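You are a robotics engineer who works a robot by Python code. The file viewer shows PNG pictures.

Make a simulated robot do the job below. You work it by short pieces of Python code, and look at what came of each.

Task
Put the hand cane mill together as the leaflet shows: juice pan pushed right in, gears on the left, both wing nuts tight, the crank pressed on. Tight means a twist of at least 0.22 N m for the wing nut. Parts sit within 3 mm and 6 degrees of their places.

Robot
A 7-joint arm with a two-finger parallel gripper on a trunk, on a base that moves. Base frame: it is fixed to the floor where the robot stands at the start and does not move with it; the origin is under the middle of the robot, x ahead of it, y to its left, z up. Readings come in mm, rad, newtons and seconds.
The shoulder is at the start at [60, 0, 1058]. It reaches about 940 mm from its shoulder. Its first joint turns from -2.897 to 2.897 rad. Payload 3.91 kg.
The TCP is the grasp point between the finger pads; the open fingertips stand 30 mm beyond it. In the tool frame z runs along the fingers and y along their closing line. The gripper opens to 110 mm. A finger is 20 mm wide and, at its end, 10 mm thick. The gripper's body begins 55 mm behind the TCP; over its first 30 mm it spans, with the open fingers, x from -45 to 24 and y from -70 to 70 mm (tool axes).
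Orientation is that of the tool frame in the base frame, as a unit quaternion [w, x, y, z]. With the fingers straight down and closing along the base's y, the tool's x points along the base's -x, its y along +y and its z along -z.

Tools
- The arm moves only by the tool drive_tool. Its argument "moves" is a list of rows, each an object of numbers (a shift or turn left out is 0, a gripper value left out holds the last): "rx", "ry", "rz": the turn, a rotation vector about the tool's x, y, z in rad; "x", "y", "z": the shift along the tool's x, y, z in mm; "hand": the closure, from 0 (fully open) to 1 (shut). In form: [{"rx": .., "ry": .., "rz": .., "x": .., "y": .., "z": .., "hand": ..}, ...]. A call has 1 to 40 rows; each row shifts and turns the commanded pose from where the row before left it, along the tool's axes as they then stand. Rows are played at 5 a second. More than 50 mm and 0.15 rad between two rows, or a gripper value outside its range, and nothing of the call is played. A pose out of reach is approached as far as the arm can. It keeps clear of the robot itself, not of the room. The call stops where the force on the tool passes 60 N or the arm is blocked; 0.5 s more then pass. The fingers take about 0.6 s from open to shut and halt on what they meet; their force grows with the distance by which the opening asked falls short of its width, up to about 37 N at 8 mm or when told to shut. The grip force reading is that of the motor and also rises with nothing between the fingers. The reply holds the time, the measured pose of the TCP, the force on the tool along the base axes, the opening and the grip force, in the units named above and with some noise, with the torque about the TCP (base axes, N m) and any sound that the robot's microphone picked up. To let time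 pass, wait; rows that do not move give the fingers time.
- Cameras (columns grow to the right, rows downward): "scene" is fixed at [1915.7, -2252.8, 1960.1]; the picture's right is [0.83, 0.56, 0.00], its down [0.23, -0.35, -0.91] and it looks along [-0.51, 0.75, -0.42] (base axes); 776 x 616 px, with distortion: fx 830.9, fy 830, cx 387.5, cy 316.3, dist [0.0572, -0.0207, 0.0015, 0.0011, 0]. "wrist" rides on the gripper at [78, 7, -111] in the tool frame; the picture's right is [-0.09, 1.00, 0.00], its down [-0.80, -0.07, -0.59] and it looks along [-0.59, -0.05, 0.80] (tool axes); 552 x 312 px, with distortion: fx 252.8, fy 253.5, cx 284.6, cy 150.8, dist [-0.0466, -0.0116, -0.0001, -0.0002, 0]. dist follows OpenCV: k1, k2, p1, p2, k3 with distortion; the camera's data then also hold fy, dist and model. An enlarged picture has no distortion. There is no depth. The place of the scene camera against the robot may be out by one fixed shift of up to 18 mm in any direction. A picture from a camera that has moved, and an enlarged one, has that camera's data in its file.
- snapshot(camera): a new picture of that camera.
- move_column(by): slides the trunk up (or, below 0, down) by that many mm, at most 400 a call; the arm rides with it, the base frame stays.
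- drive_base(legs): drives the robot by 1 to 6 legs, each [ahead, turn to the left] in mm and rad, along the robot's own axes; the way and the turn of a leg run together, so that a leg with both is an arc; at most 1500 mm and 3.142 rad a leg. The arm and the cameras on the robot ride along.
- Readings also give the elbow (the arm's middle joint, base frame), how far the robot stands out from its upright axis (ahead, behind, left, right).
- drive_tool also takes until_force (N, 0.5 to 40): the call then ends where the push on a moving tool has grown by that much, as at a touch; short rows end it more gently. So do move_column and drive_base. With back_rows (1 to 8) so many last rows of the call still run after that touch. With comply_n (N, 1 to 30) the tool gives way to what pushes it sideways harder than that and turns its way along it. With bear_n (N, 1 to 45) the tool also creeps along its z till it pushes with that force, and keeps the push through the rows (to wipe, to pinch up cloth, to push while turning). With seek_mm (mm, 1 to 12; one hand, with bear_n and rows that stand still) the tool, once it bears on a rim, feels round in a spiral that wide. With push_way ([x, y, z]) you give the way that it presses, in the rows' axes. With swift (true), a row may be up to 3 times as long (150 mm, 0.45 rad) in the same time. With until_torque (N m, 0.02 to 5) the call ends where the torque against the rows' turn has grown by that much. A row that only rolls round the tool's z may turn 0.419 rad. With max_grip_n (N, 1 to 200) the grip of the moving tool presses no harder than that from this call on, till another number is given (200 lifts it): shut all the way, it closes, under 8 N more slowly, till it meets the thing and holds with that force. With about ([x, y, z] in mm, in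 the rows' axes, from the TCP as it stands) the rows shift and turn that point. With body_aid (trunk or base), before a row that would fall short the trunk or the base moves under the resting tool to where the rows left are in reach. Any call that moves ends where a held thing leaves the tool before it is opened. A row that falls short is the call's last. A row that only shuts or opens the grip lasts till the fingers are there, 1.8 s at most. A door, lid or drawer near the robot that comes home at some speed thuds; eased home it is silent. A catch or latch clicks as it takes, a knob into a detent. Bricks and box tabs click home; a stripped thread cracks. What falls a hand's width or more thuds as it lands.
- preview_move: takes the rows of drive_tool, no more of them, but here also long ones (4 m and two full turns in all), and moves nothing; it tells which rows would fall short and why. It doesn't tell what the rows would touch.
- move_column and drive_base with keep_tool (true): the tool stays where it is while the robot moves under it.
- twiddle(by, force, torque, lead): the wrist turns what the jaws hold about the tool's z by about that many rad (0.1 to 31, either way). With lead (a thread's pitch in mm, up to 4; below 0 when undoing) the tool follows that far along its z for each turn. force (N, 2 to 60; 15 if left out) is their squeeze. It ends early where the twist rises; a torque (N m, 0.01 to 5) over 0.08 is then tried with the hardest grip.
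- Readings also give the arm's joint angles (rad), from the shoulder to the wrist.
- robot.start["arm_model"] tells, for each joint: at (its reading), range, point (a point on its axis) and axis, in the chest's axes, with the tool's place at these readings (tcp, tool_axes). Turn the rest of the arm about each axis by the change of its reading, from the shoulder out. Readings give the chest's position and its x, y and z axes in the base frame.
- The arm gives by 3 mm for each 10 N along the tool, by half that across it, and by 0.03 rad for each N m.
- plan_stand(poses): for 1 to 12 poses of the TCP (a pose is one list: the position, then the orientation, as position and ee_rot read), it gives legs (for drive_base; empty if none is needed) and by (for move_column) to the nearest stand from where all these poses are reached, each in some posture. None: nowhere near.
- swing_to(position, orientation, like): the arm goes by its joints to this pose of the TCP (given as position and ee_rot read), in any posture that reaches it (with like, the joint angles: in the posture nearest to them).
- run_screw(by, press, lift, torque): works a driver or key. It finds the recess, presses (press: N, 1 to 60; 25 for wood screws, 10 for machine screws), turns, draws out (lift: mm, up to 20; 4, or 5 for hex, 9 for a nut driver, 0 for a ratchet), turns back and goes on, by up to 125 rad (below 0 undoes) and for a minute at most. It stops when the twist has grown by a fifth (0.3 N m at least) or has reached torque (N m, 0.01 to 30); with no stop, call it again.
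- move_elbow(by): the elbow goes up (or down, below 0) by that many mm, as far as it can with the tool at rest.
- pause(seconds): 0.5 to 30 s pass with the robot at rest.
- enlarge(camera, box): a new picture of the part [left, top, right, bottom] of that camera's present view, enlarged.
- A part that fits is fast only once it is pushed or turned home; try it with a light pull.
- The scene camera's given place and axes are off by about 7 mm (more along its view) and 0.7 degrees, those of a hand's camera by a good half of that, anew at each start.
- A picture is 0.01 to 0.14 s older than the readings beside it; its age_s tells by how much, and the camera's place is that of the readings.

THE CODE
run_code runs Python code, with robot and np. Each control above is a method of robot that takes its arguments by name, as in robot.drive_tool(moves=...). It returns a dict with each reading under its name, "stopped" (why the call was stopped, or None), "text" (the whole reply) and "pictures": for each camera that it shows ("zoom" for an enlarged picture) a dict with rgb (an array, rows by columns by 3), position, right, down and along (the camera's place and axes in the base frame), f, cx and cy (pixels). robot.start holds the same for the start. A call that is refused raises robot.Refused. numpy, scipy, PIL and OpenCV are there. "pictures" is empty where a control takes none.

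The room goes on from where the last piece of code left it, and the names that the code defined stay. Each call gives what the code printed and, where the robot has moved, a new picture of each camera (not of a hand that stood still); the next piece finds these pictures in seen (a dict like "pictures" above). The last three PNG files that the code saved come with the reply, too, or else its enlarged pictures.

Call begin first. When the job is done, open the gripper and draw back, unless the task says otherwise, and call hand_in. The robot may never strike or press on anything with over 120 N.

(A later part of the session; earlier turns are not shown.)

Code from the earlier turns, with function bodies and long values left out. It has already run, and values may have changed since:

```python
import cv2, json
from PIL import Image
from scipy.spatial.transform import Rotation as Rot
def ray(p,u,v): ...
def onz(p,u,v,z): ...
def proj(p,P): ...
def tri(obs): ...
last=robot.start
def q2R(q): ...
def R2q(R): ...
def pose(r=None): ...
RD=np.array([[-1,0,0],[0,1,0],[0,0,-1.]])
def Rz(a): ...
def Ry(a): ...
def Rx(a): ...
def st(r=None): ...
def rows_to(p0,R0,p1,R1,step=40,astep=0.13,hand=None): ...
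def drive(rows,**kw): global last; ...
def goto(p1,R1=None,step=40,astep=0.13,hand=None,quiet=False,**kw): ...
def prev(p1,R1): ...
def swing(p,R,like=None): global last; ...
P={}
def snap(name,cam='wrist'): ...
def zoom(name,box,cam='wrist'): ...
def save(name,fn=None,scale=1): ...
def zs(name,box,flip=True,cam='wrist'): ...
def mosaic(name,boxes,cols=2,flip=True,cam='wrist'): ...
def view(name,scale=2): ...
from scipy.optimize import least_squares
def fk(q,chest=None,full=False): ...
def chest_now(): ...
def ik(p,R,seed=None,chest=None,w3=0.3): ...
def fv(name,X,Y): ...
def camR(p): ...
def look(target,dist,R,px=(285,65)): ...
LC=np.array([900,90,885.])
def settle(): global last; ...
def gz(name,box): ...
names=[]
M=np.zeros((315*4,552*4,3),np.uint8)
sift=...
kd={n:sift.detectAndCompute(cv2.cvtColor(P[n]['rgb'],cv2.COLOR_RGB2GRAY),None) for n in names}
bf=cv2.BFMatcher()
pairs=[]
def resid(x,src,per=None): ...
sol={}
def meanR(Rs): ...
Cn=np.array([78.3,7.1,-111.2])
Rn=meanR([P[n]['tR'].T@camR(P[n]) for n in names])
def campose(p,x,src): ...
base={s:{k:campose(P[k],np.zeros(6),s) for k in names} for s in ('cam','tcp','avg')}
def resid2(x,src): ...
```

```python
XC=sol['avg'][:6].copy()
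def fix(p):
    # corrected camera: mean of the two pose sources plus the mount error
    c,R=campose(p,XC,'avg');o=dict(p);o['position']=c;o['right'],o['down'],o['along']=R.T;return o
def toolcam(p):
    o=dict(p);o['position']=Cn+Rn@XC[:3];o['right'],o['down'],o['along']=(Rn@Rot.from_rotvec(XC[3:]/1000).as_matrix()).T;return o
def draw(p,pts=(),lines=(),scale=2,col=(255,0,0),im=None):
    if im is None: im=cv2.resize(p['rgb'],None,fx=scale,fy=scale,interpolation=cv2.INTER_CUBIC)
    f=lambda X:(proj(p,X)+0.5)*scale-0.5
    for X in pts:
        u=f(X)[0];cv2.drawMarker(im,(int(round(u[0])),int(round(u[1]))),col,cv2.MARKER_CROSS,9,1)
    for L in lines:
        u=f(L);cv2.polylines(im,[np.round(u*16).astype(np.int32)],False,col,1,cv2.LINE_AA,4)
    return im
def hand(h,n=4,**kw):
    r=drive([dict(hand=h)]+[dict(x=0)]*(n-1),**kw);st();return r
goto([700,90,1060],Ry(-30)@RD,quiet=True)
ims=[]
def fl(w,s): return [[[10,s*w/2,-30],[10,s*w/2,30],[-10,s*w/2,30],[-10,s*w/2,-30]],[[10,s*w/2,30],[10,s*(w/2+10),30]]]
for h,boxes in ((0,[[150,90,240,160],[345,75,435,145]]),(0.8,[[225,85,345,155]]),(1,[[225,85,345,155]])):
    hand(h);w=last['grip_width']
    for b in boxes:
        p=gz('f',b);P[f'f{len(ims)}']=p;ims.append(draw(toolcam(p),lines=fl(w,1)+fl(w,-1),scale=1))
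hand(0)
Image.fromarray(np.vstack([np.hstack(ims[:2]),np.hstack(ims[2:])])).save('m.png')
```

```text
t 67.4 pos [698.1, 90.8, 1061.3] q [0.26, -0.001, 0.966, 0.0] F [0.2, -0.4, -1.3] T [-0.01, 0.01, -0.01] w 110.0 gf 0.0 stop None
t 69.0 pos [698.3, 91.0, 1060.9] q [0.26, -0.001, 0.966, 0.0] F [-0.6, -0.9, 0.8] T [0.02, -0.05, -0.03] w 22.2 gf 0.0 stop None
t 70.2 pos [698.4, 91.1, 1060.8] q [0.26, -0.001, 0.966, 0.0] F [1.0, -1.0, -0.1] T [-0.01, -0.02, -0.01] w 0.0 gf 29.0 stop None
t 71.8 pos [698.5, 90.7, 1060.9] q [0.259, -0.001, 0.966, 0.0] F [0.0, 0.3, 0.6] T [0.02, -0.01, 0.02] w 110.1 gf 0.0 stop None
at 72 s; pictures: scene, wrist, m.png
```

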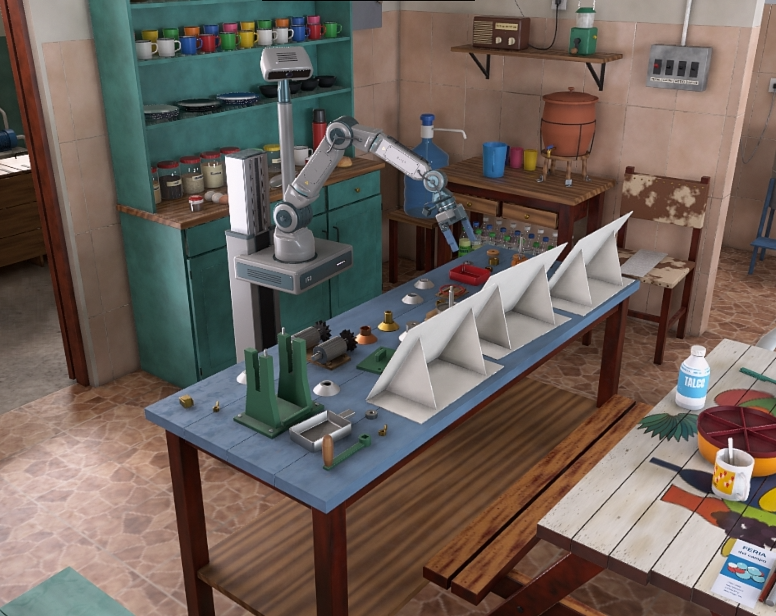

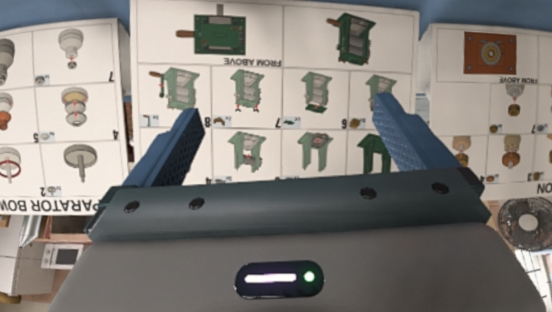

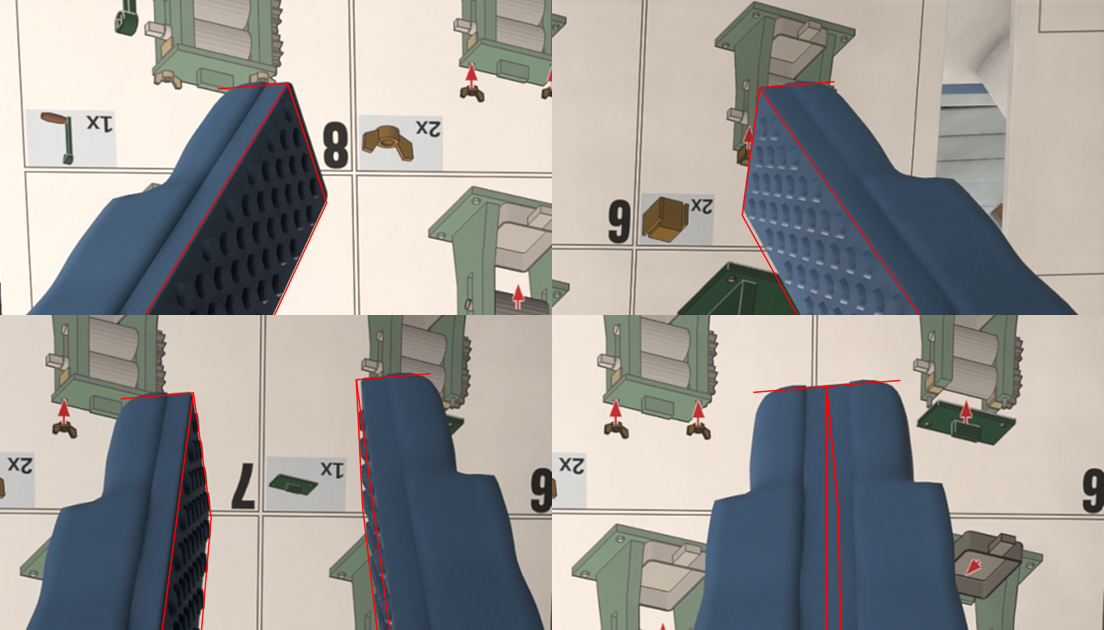

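```python
def nowcam():
    tp,tR=pose();return dict(position=tp+tR@Cn,right=(tR@Rn)[:,0],down=(tR@Rn)[:,1],along=(tR@Rn)[:,2],f=252.8,fy=253.5,cx=284.6,cy=150.8,dist=np.array([-0.0466,-0.0116,-0.0001,-0.0002,0]))
def shot(name,X,w=92):
    u,v=proj(nowcam(),X)[0];h=w*312/552
    l=int(np.clip(u-w/2,0,552-w));t=int(np.clip(v-h/2,0,312-h))
    p=gz(name,[l,t,l+w,t+int(h)]);P[name]=fix(p);return P[name]
def wide(name):
    p=snap(name);p['tp'],p['tR']=pose();P[name]=fix(p);return P[name]
def rect(p,O,ex,ey,hw,hh,s=8,tick=10,lines=(),label=''):
    # picture of the plane through O; ex to the right, ey up
    O=np.array(O,float);ex=np.array(ex,float);ey=np.array(ey,float)
    a=(np.arange(int(2*hw*s))+0.5)/s-hw;b=hh-(np.arange(int(2*hh*s))+0.5)/s
    A,B=np.meshgrid(a,b);X=O+A[...,None]*ex+B[...,None]*ey-p['position']
    c=X@camR(p);x=c[...,0]/c[...,2];y=c[...,1]/c[...,2]
    if p.get('dist') is not None:
        k=p['dist'];r2=x*x+y*y;g=1+k[0]*r2+k[1]*r2*r2;x=x*g;y=y*g
    im=cv2.remap(p['rgb'],(x*p['f']+p['cx']).astype(np.float32),(y*p.get('fy',p['f'])+p['cy']).astype(np.float32),cv2.INTER_CUBIC)
    ov=im.copy()
    for t in np.arange(-(hw//tick)*tick,hw,tick):
        u=int(round((t+hw)*s-0.5));cv2.line(ov,(u,0),(u,im.shape[0]),(255,255,0) if t==0 else (255,255,255),1)
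    for t in np.arange(-(hh//tick)*tick,hh,tick):
        v=int(round((hh-t)*s-0.5));cv2.line(ov,(0,v),(im.shape[1],v),(255,255,0) if t==0 else (255,255,255),1)
    im=cv2.addWeighted(im,0.72,ov,0.28,0)
    for t in np.arange(-(hw//tick)*tick,hw,tick): cv2.putText(im,'%d'%t,(int((t+hw)*s)+2,12),0,0.38,(255,255,0),1)
    for t in np.arange(-(hh//tick)*tick,hh,tick): cv2.putText(im,'%d'%t,(2,int((hh-t)*s)-2),0,0.38,(255,255,0),1)
    for L in lines:
        L=np.array(L,float);u=np.c_[(L[:,0]+hw)*s-0.5,(hh-L[:,1])*s-0.5];cv2.polylines(im,[np.round(u*16).astype(np.int32)],False,(255,0,0),1,cv2.LINE_AA,4)
    if label: cv2.putText(im,label,(30,im.shape[0]-6),0,0.5,(0,255,255),1)
    return im
def top(p,O,yaw,hw,hh,s=8,**kw):
    # up = direction yaw, right = its right
    return rect(p,O,Rz(yaw)@[0,-1,0],Rz(yaw)@[1,0,0],hw,hh,s,**kw)
def out(ims,cols=2,name='m'):
    h=max(i.shape[0] for i in ims);w=max(i.shape[1] for i in ims);rows=(len(ims)+cols-1)//cols
    M=np.zeros((rows*h,min(cols,len(ims))*w,3),np.uint8)
    for i,im in enumerate(ims): M[(i//cols)*h:(i//cols)*h+im.shape[0],(i%cols)*w:(i%cols)*w+im.shape[1]]=im
    Image.fromarray(M).save(name+'.png')
def go(p,R=None,**kw):
    # go, then mend what is left over
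    if R is None: R=pose()[1]
    r=goto(p,R,quiet=True,**kw)
    if not r['stopped'] and (np.linalg.norm(pose()[0]-p)>1.5): r=goto(p,R,quiet=True,**kw)
    st();return r
goto([600,115,1020],RD,quiet=True)
B2=np.array([616,115,795.])
ims=[]
for i,(yaw,el) in enumerate([(0,-15),(-12,15),(-102,15),(78,15)]):
    R=Rz(yaw)@Ry(-el)@RD;pp=look(B2,250,R);print(pp)
    if pp[2]<870: continue
    go(pp+[0,0,60],R);go(pp,R);ims.append(shot(f'b{i}',B2)['rgb']);go(pp+[0,0,60],R)
    if i==1:break
out(ims)
```

```text
[651.069 114.296 916.964]
t 74.9 pos [650.7, 113.6, 977.6] q [-0.13, 0.003, 0.992, 0.003] F [-0.5, -0.8, 0.5] T [-0.01, -0.01, 0.02] w 110.1 gf 0.1 stop None
t 76.4 pos [651.4, 114.0, 916.3] q [-0.131, -0.001, 0.991, 0.0] F [1.2, 0.0, 0.8] T [0.01, -0.03, -0.02] w 110.1 gf 0.1 stop None
t 77.7 pos [649.5, 114.0, 978.8] q [-0.131, -0.001, 0.991, 0.0] F [-0.4, 0.7, -0.3] T [0.01, 0.0, -0.01] w 110.1 gf 0.0 stop None
[585.912 120.676 918.158]
t 79.7 pos [586.2, 119.8, 980.4] q [0.13, 0.105, 0.986, -0.013] F [0.0, -0.8, -0.1] T [-0.02, -0.02, 0.03] w 110.1 gf 0.1 stop None
t 81.1 pos [587.6, 120.0, 919.1] q [0.13, 0.105, 0.986, -0.013] F [0.2, 0.2, 0.0] T [-0.01, 0.03, 0.05] w 110.1 gf 0.0 stop None
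t 82.7 pos [585.9, 121.3, 979.1] q [0.129, 0.101, 0.986, -0.013] F [0.9, -0.1, -0.2] T [0.01, 0.01, -0.02] w 110.1 gf 0.2 stop None
at 83 s; pictures: scene, wrist, m.png
```

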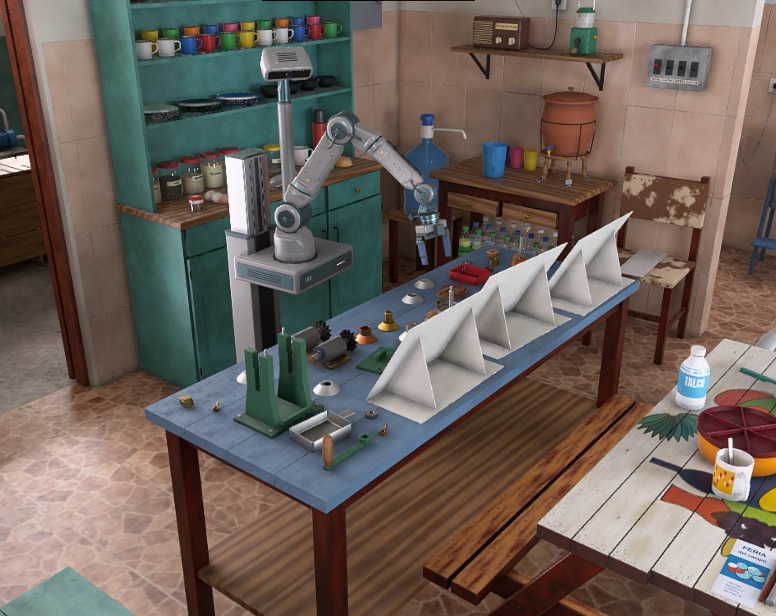

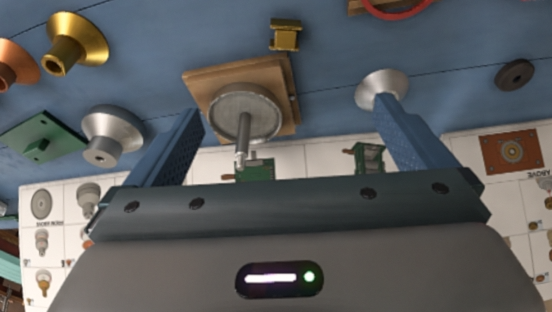

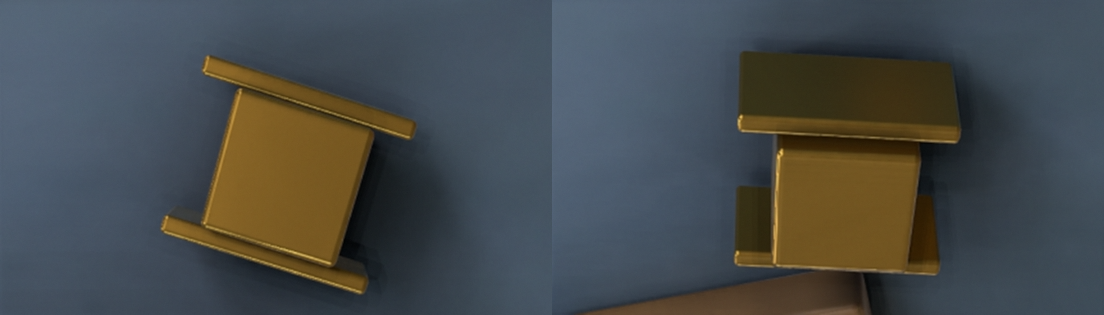

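```python
def T2(a,b,A,B):
    o=[]
    for x,y in zip(A,B):
        X,e=tri([(P[a],*x),(P[b],*y)]);print(X.round(1),e.round(2));o.append(X)
    return np.array(o)
c=T2('b0','b1',[(238,89),(374,131),(335,266),(203,224)],[(228,149),(368,153),(354,272),(222,265)])
f=T2('b0','b1',[(207,56),(416,122),(410,139),(204,72),(162,232),(362,294)],[(188,116),(409,126),(408,142),(187,131),(183,265),(387,275)])
cc=c.mean(0);print(cc)
d=f[5]-f[4]+f[2]-f[3];yawB=np.degrees(np.arctan2(d[1],d[0]))-90;print(yawB)
e1=Rz(yawB)@[1,0,0];e2=Rz(yawB)@[0,1,0]
out([top(P['b0'],cc,yawB,25,25,10,tick=5),top(P['b1'],cc,yawB,25,25,10,tick=5),rect(P['b1'],(f[0]+f[1])/2,-e2,[0,0,1],25,30,10,tick=5)],3)
```

```text
[607.1 108.7 805.5] [0.17 0.17]
[614.6 128.4 804.8] [0.19 0.19]
[633.5 121.2 806.4] [0.26 0.26]
[625.7 101.6 806.4] [0.3 0.3]
[602.1 104.3 802.1] [0.29 0.29]
[614.  135.1 801.8] [0.08 0.08]
[616.3 134.2 802. ] [0.07 0.07]
[604.3 103.5 802.3] [0.42 0.42]
[626.7  94.7 802.1] [0.41 0.41]
[638.7 125.5 802.4] [0.01 0.01]
[620.231 115.006 805.771]
-21.30904384578612
at 83 s; pictures: m.png
```

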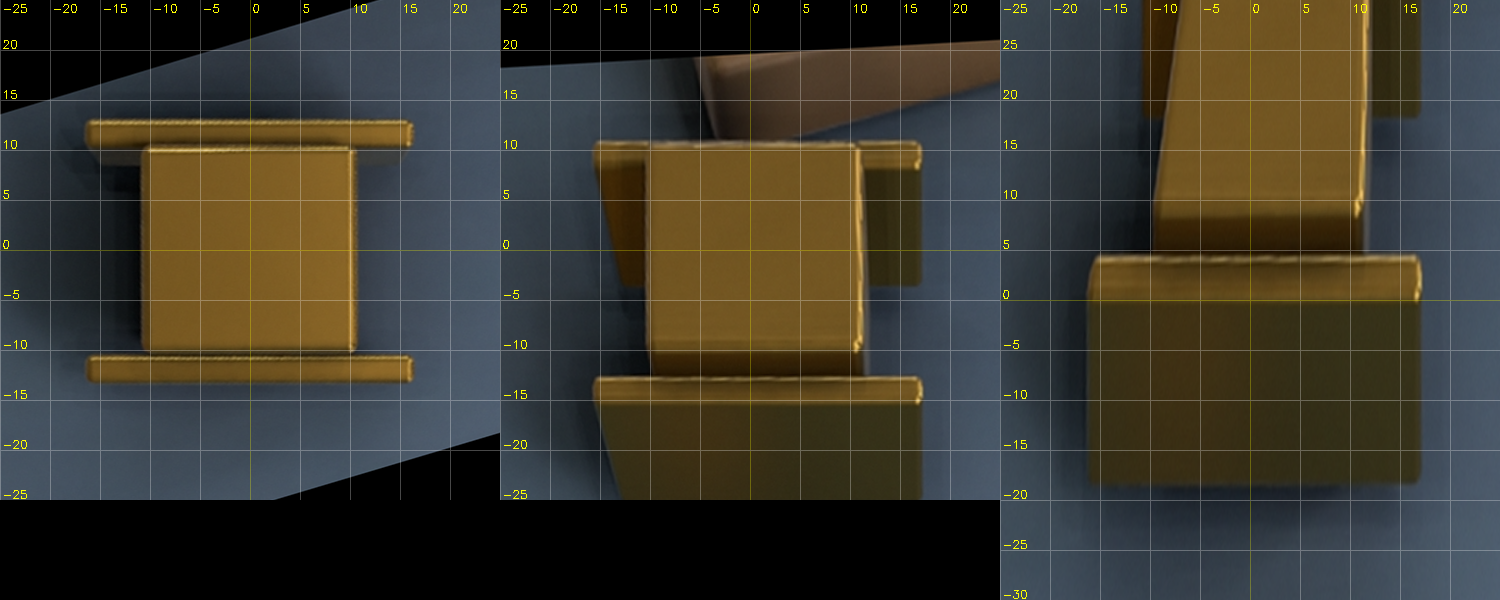

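```python
Rg=Rz(yawB+90)@RD
go([cc[0],cc[1],990],Rg,hand=0.6)
print(last['joint angles'])
wide('w');shot('b2',cc,140)
out([top(P['b2'],[cc[0],cc[1],795],yawB,70,70,5),cv2.resize(P['w']['rgb'],None,fx=1.5,fy=1.5)])
```

```text
t 85.9 pos [622.2, 113.3, 989.4] q [0.001, -0.563, 0.826, 0.0] F [-1.7, 0.4, 0.8] T [0.05, 0.01, 0.0] w 43.8 gf 0.0 stop None
[0.11, 0.674, 0.475, 1.484, -0.332, 1.065, -0.759]
at 86 s; pictures: scene, wrist, m.png
```

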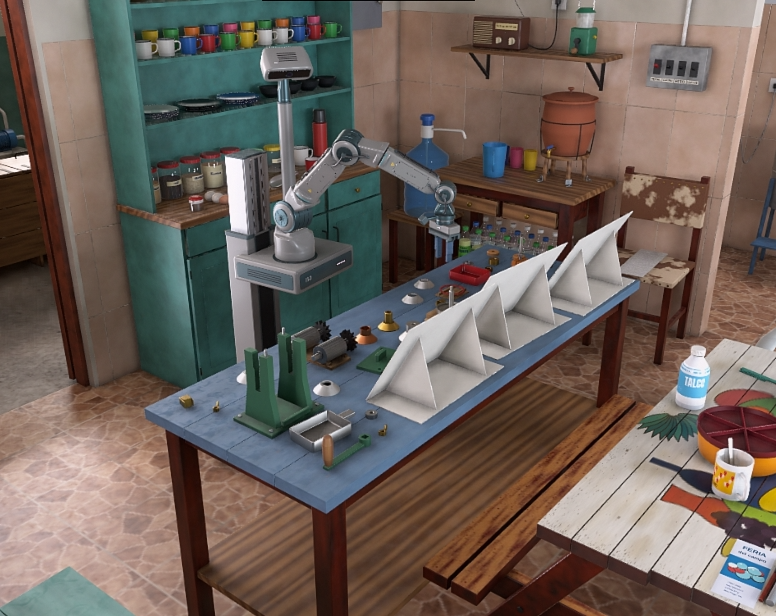

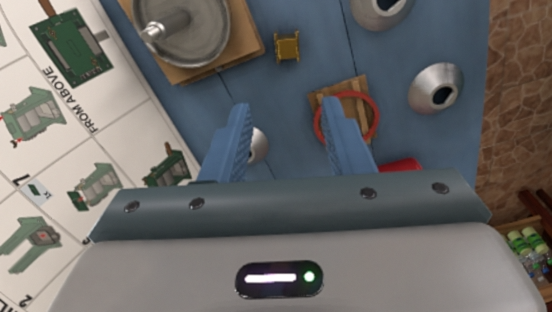

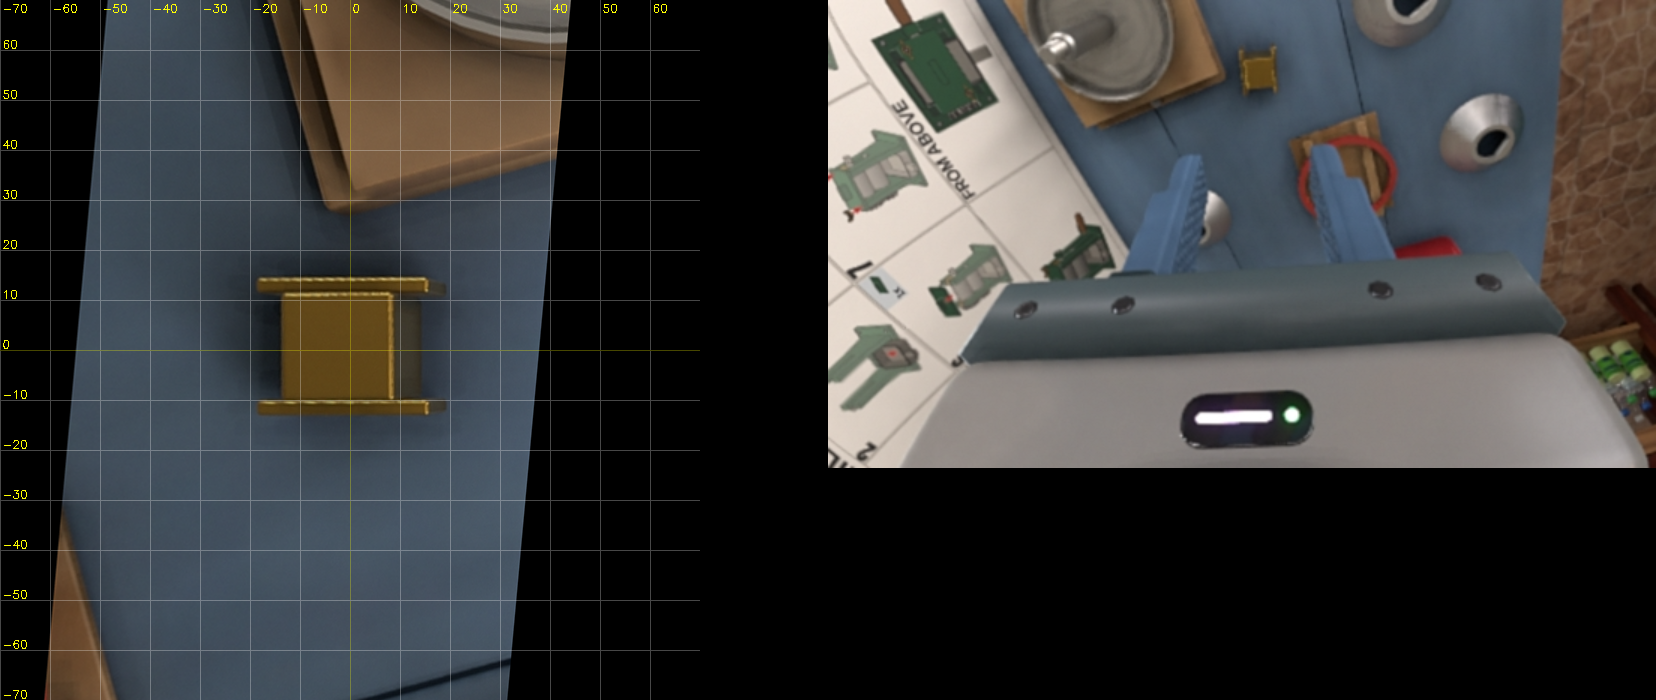

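```python
print(tri([(P['w'],151,31),fv('v4',97,305)]))
def hw(w): return float(np.clip(1-w/110,0,1))
G=cc+0.6*e1
go([G[0],G[1],930],Rg,hand=hw(34))
go([G[0],G[1],860],Rg,step=20)
shot('b3',cc,120);wide('w')
tp,tR=pose();w=last['grip_width']
def padbox(w,O,yaw,tp=None,tR=None):
    if tp is None: tp,tR=pose()
    L=[]
    for s in (1,-1):
        X=np.array([tp+tR@[x,s*y,30] for x,y in [(10,w/2),(10,w/2+10),(-10,w/2+10),(-10,w/2),(10,w/2)]])-O
        L.append(np.c_[X@(Rz(yaw)@[0,-1,0]),X@(Rz(yaw)@[1,0,0])])
    return L
O=np.array([cc[0],cc[1],802])
out([top(P['b3'],O,yawB,40,40,8,lines=padbox(w,O,yawB)),cv2.resize(P['w']['rgb'],None,fx=1.5,fy=1.5)])
```

```text
(array([696.726,  33.25 , 897.333]), array([0.513, 0.513]))
t 87.2 pos [620.9, 114.5, 933.2] q [0.003, -0.562, 0.827, -0.005] F [-0.1, -0.3, -0.3] T [0.01, -0.01, 0.0] w 34.1 gf 0.1 stop None
t 89.0 pos [620.2, 117.3, 861.8] q [-0.003, -0.562, 0.827, -0.002] F [0.3, 0.4, 0.1] T [0.03, 0.02, -0.01] w 34.1 gf 0.1 stop None
at 89 s; pictures: scene, wrist, m.png
```

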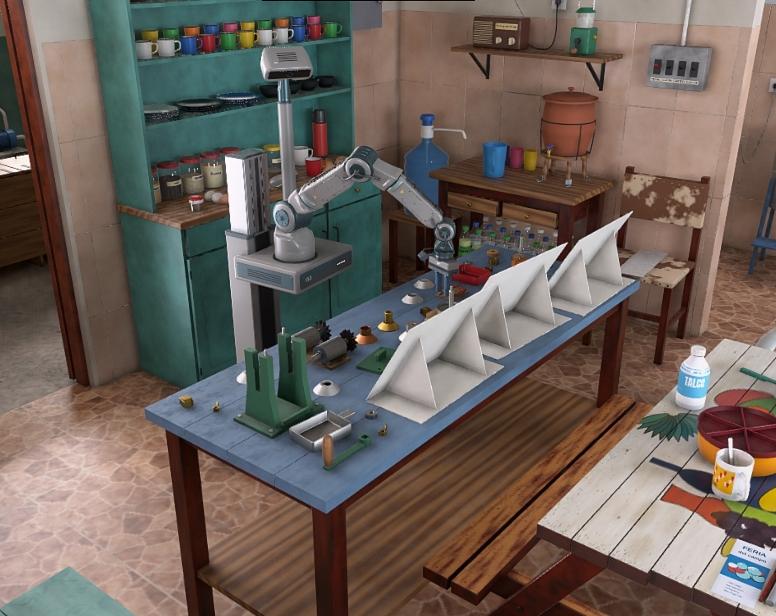

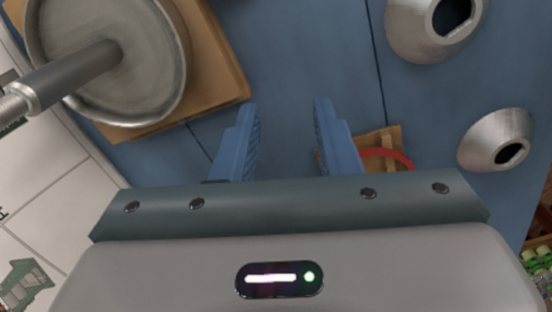

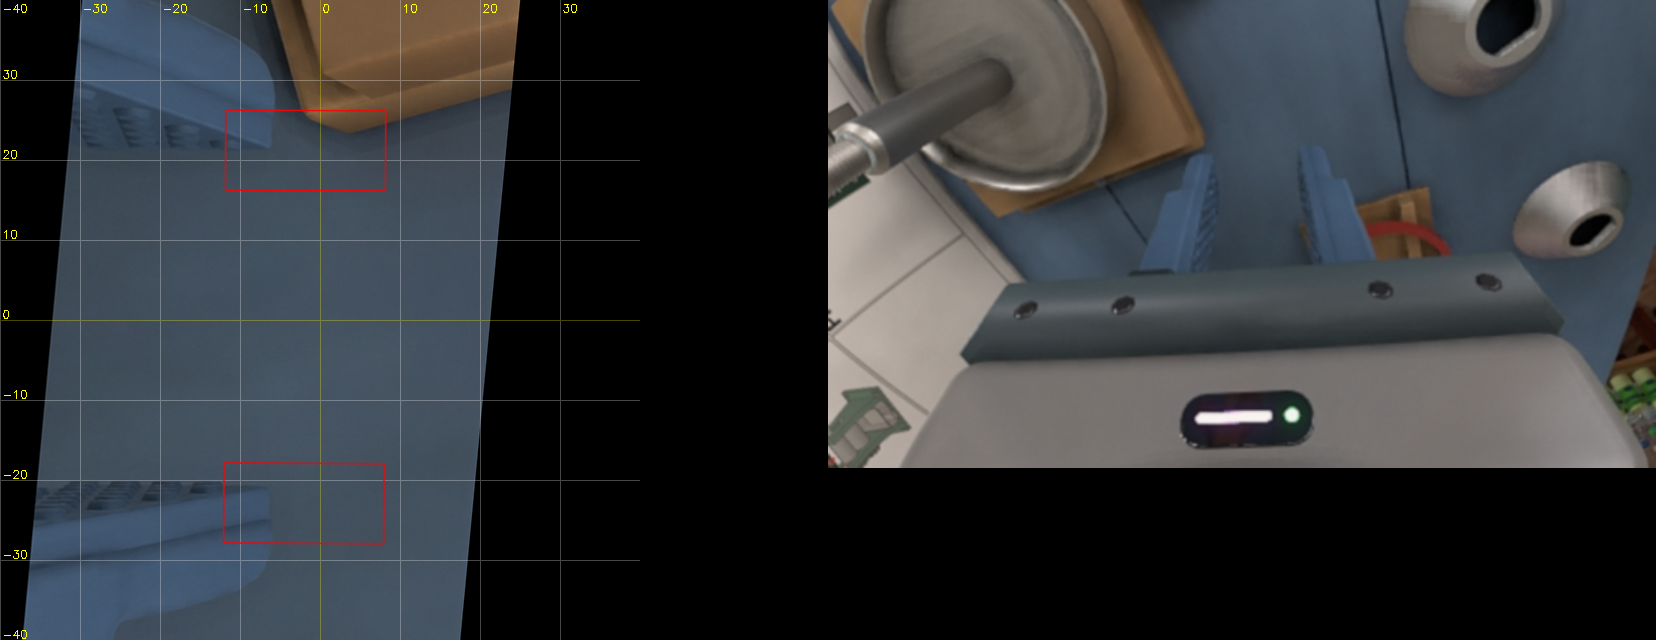

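```python
print(last['text'])
go([G[0],G[1],1050],Rg)
wide('w')
zs('s1',[380,240,520,350],False,'scene')
out([cv2.resize(P['w']['rgb'],None,fx=2,fy=2)])
```

```text
time: 89.0
position: [620.2, 117.3, 861.8]
ee_rot: [-0.003, -0.562, 0.827, -0.002]
force: [0.3, 0.4, 0.1]
wrist_torque: [0.03, 0.02, -0.01]
grip_width: 34.1
gripper_force: 0.1
joint angles: [0.054, 0.852, 0.391, 1.559, -0.41, 0.817, -0.691]
elbow: [368.7, -0.7, 1280.9]
joints allow a turn about the tool's z of: [4.712, -2.793]
trunk travel left (down, up): [-503.0, 107.0]
robot x, y, heading: [1.1, 4.3, 0.004]
stands out: [681.0, 250.0, 258.0, 258.0]
chest position: [-0.5, -0.3, 1057.2]
chest axes: [[1.0, 0.0, 0.0], [0.0, 1.0, -0.0003], [0.0, 0.0003, 1.0]]
t 91.2 pos [619.5, 117.4, 1050.0] q [-0.001, -0.564, 0.826, 0.001] F [0.7, 0.4, -0.1] T [0.02, -0.01, 0.03] w 34.1 gf 0.1 stop None
s1 (616, 776, 3)
at 91 s; pictures: scene, wrist, s1.png, m.png
```

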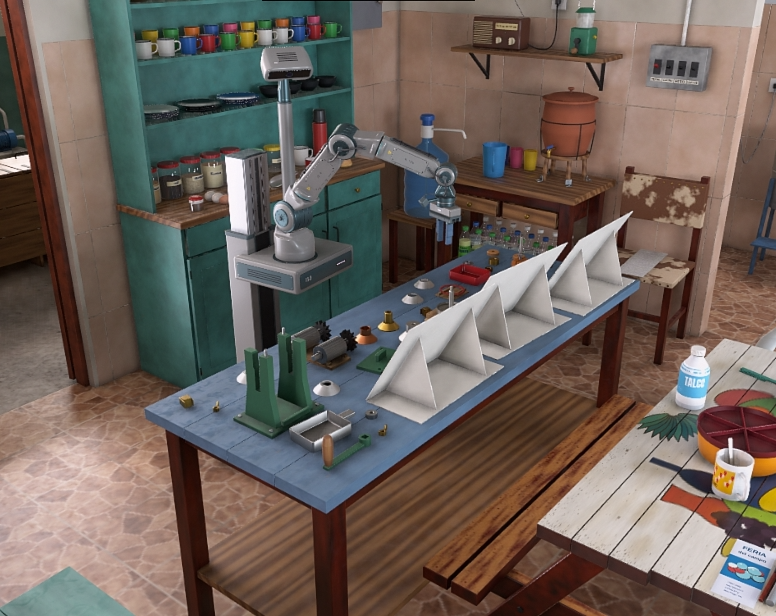

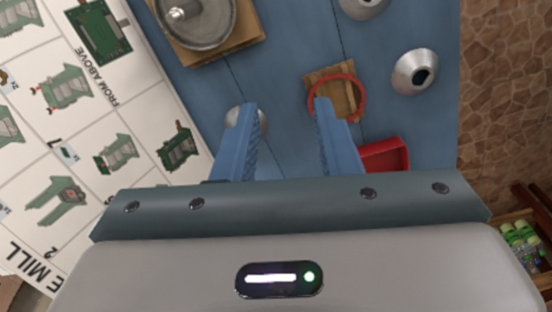

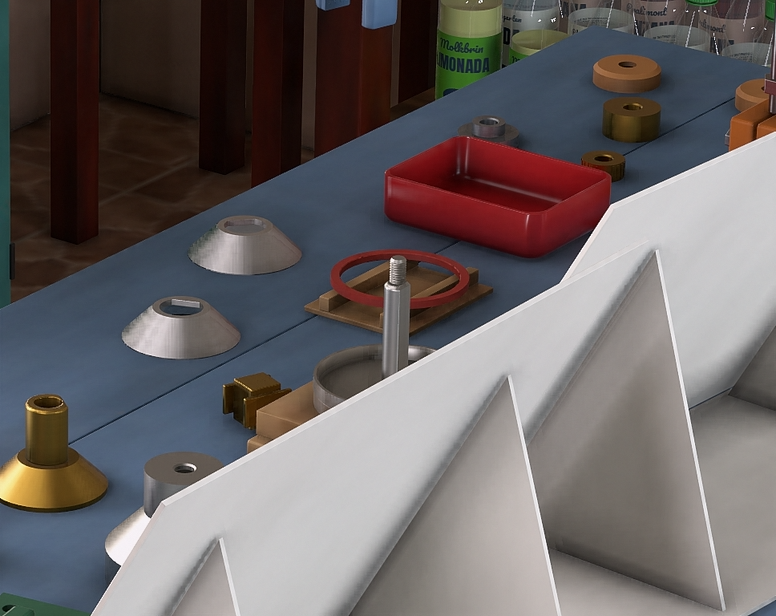

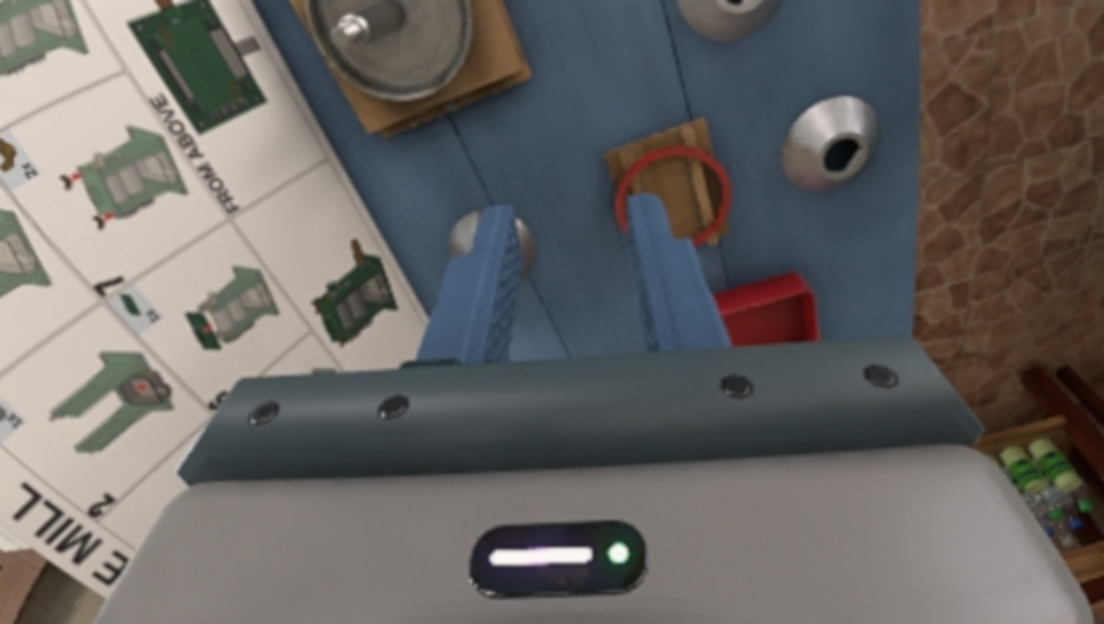

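```python
go([590,50,1040],RD)
wide('w')
out([cv2.resize(P['w']['rgb'],None,fx=2,fy=2)])
```

```text
t 94.0 pos [590.9, 48.0, 1041.5] q [0.0, 0.0, 1.0, 0.0] F [-0.8, 1.1, 0.4] T [0.0, 0.0, 0.04] w 34.1 gf 0.1 stop None
at 94 s; pictures: scene, wrist, m.png
```

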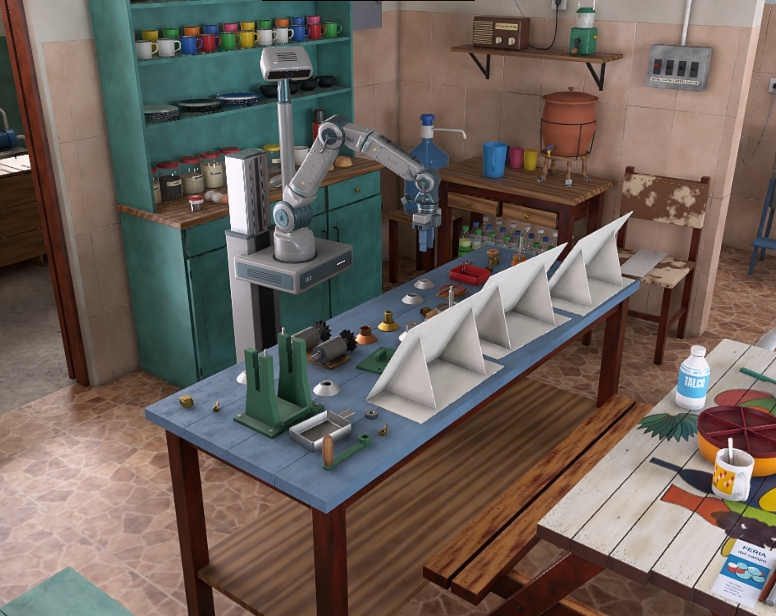

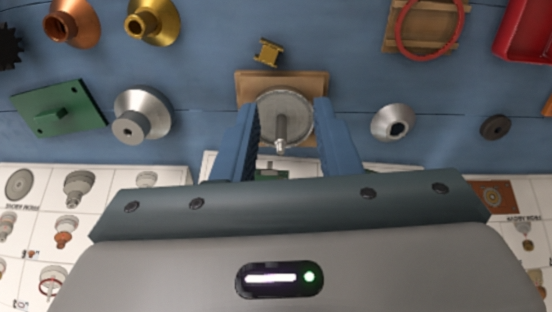

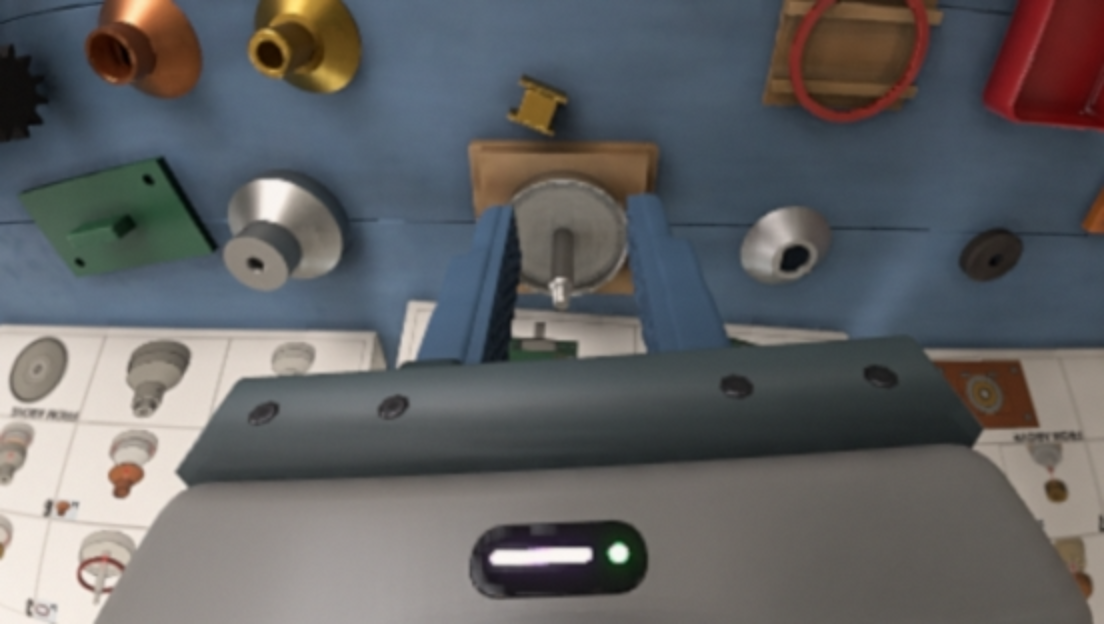

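```python
c2=onz(P['w'],269,54,806);print(c2)
shot('b4',c2,110)
go([c2[0]-5,c2[1],960],RD)
shot('b5',c2+[15,0,-5],130);wide('w')
out([top(P['b4'],c2,0,60,60,6),top(P['b5'],c2,0,60,60,6),P['b4']['rgb'],P['b5']['rgb']])
```

```text
[607.627  25.941 806.   ]
t 95.7 pos [602.1, 25.5, 959.7] q [0.0, 0.0, 1.0, 0.0] F [-0.5, -0.1, -0.3] T [-0.02, 0.01, 0.04] w 34.1 gf 0.1 stop None
at 96 s; pictures: scene, wrist, m.png
```

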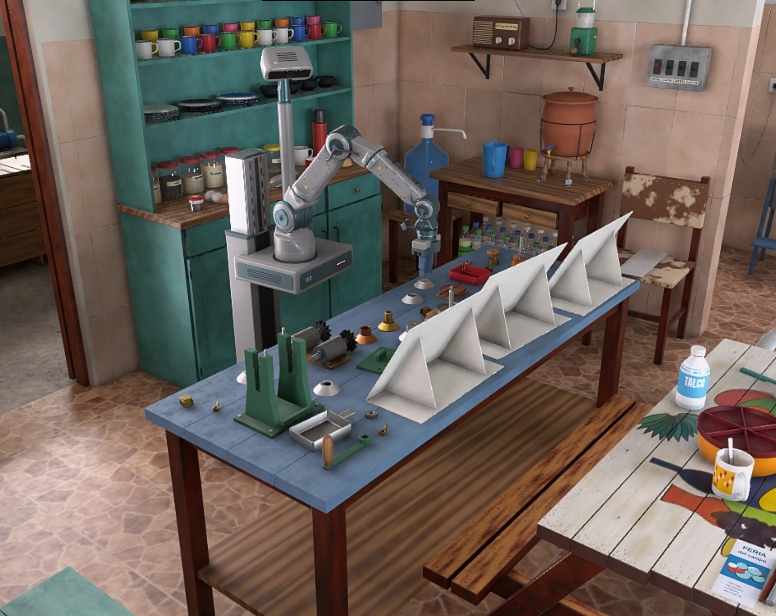

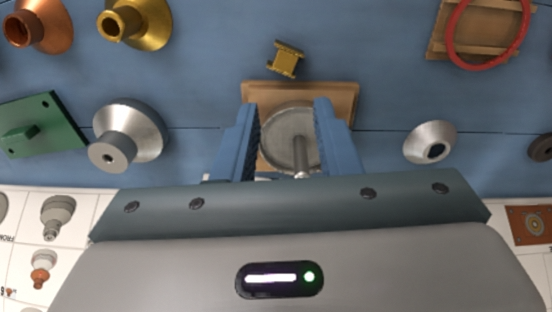

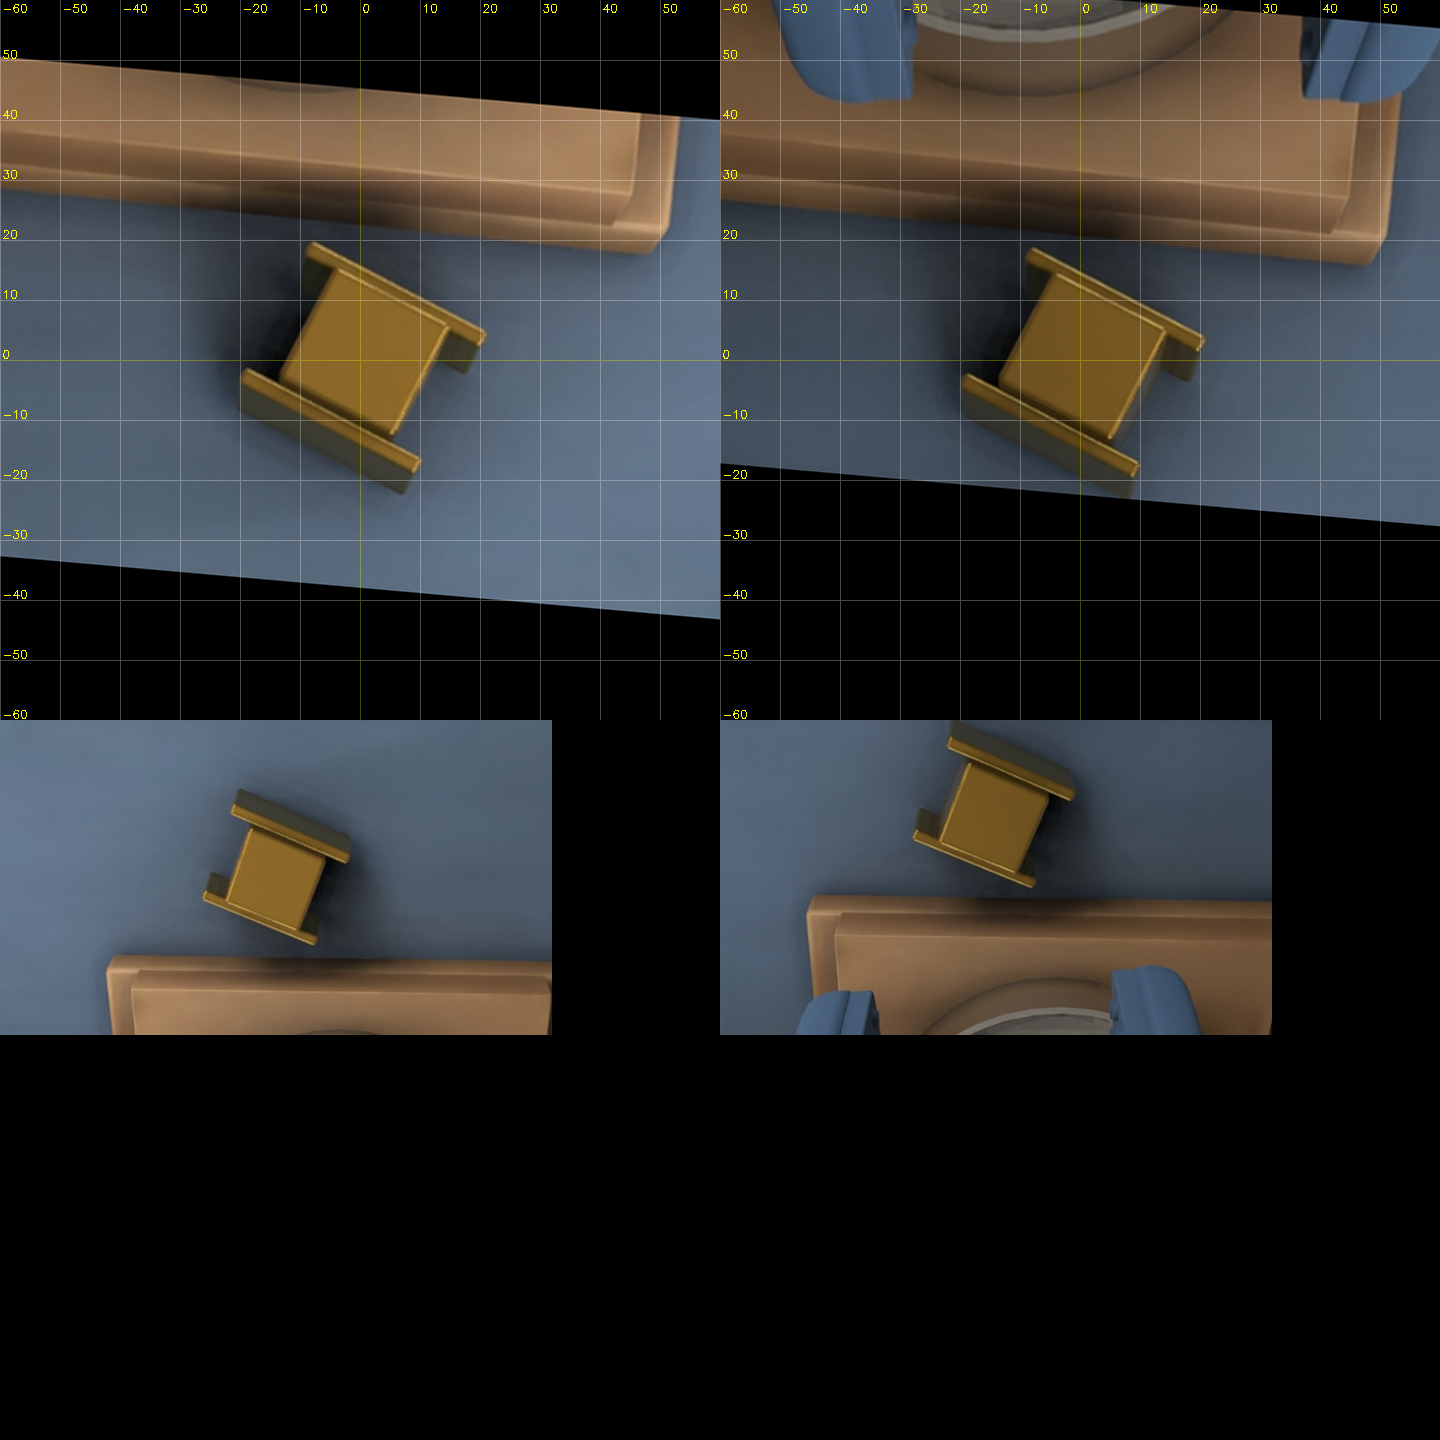

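```python
cc=np.array([608.5,25.7,806]);yawB=-27.5
e1=Rz(yawB)@[1,0,0];e2=Rz(yawB)@[0,1,0]
Rg=Rz(yawB-90)@RD
G=cc-2*e2
go([G[0],G[1],990],RD)
go([G[0],G[1],990],Rg);print(last['joint angles'])
go([G[0],G[1],865],Rg,step=20,until_force=6)
shot('b3',cc,120);wide('w')
O=np.array([cc[0],cc[1],802])
out([top(P['b3'],O,yawB,40,40,8,lines=padbox(last['grip_width'],O,yawB)),cv2.resize(P['w']['rgb'],None,fx=1.5,fy=1.5)])
zs('s1',[380,240,500,340],False,'scene')
```

```text
t 96.4 pos [607.2, 24.2, 990.1] q [0.0, -0.001, 1.0, -0.001] F [-0.5, 0.6, -0.6] T [-0.01, -0.01, 0.02] w 34.1 gf 0.1 stop None
t 100.6 pos [606.1, 21.6, 990.4] q [-0.002, 0.854, 0.52, 0.0] F [-0.2, -0.4, 0.6] T [0.0, -0.03, 0.0] w 34.1 gf 0.0 stop None
[-0.234, 0.578, -0.274, 1.595, 0.182, 0.993, 1.953]
t 106.6 pos [608.7, 23.3, 866.2] q [0.002, 0.855, 0.519, 0.0] F [0.3, -0.1, 0.9] T [-0.01, 0.01, 0.06] w 34.1 gf 0.1 stop None
s1 (616, 776, 3)
at 107 s; pictures: scene, wrist, m.png, s1.png
```

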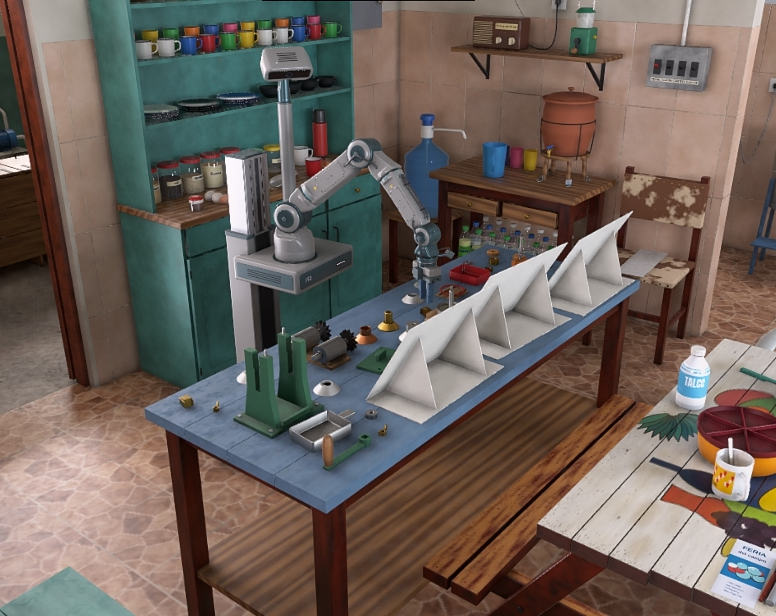

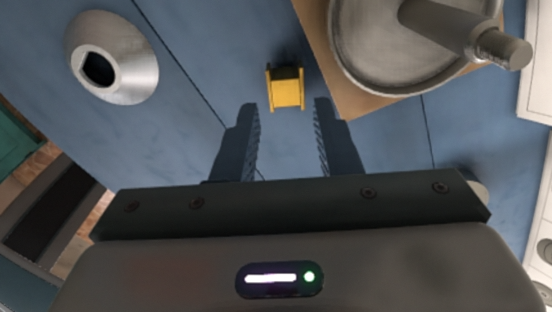

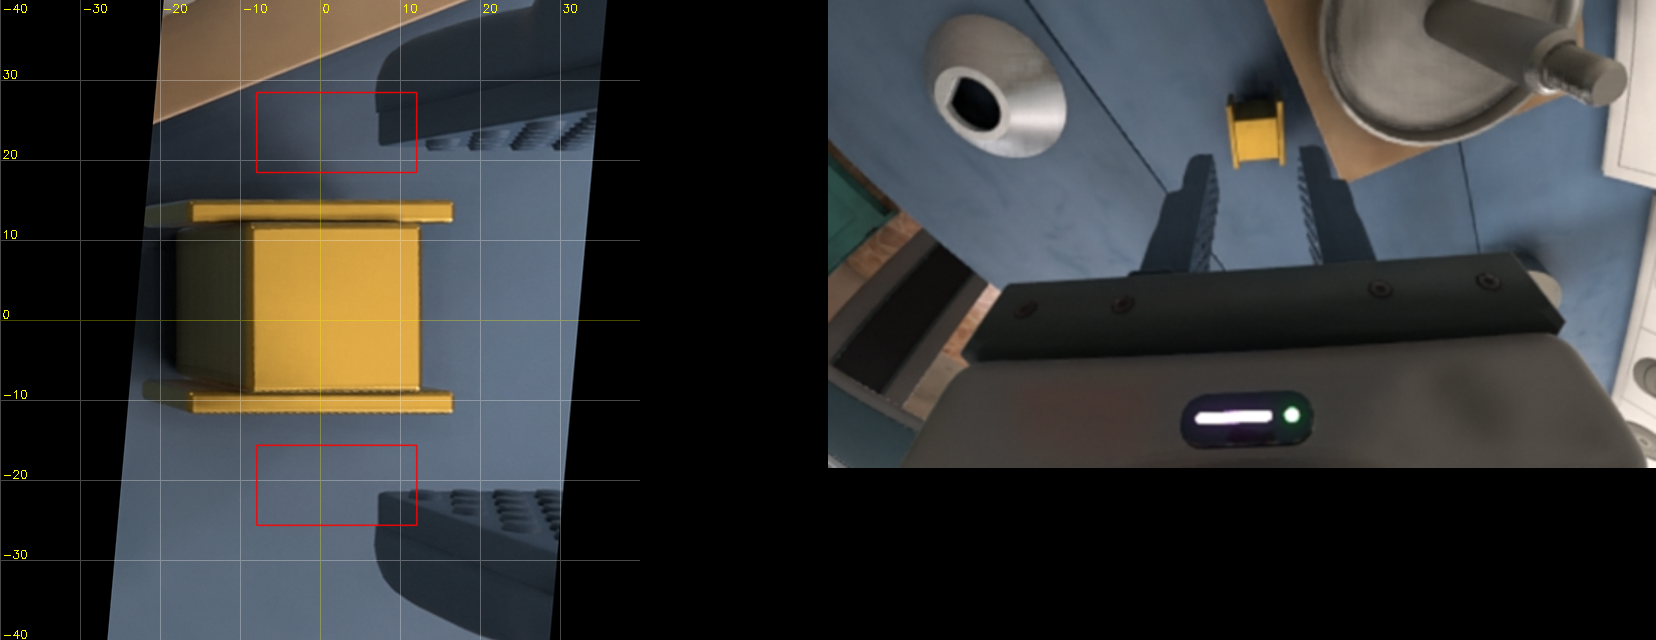

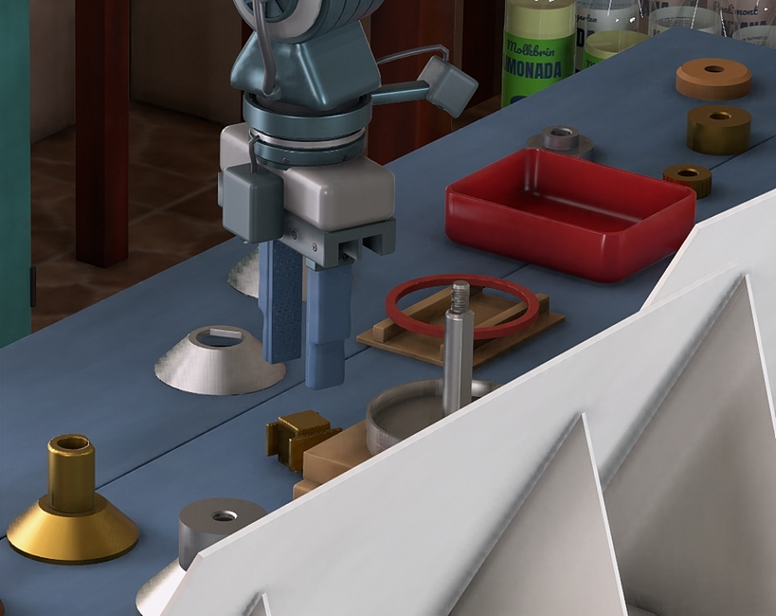

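```python
def rel(d,step=20,quiet=False,rot=None,**kw):
    p0,R0=pose();R1=R0 if rot is None else rot@R0
    r=goto(p0+np.array(d,float),R1,step=step,quiet=True,**kw)
    if not quiet: st()
    return r
def heard():
    for l in last['text'].split('\n'):
        if any(k in l.lower() for k in ('sound','heard','click','thud','crack','short','slip','left the')): print('  >>',l)
r=rel([0,0,-43.5],step=10,until_force=5)
if not r['stopped']:
    hand(1,3,max_grip_n=25)
    shot('g',pose()[0]+[0,0,-25],120)
    rel([0,0,30],step=10);rel([0,0,140]);heard()
    shot('g2',pose()[0]+[0,0,-25],120)
    out([P['g']['rgb'],P['g2']['rgb']])
```

```text
t 108.8 pos [608.8, 23.8, 821.8] q [0.002, 0.855, 0.519, 0.0] F [-0.6, 0.8, -0.1] T [-0.03, -0.04, 0.02] w 34.1 gf 0.1 stop None
t 109.8 pos [608.8, 24.0, 821.5] q [0.0, 0.856, 0.517, 0.0] F [0.2, -0.3, 1.0] T [0.04, 0.01, -0.02] w 26.8 gf 22.0 stop None
t 110.8 pos [609.8, 22.7, 851.9] q [0.0, 0.856, 0.517, 0.0] F [0.3, 0.2, -2.0] T [-0.01, 0.04, 0.01] w 26.8 gf 22.4 stop None
t 112.6 pos [608.6, 22.3, 994.2] q [0.0, 0.856, 0.517, 0.0] F [-0.2, 0.2, -1.4] T [-0.04, 0.01, 0.01] w 26.8 gf 21.5 stop None
at 113 s; pictures: scene, wrist, m.png
```

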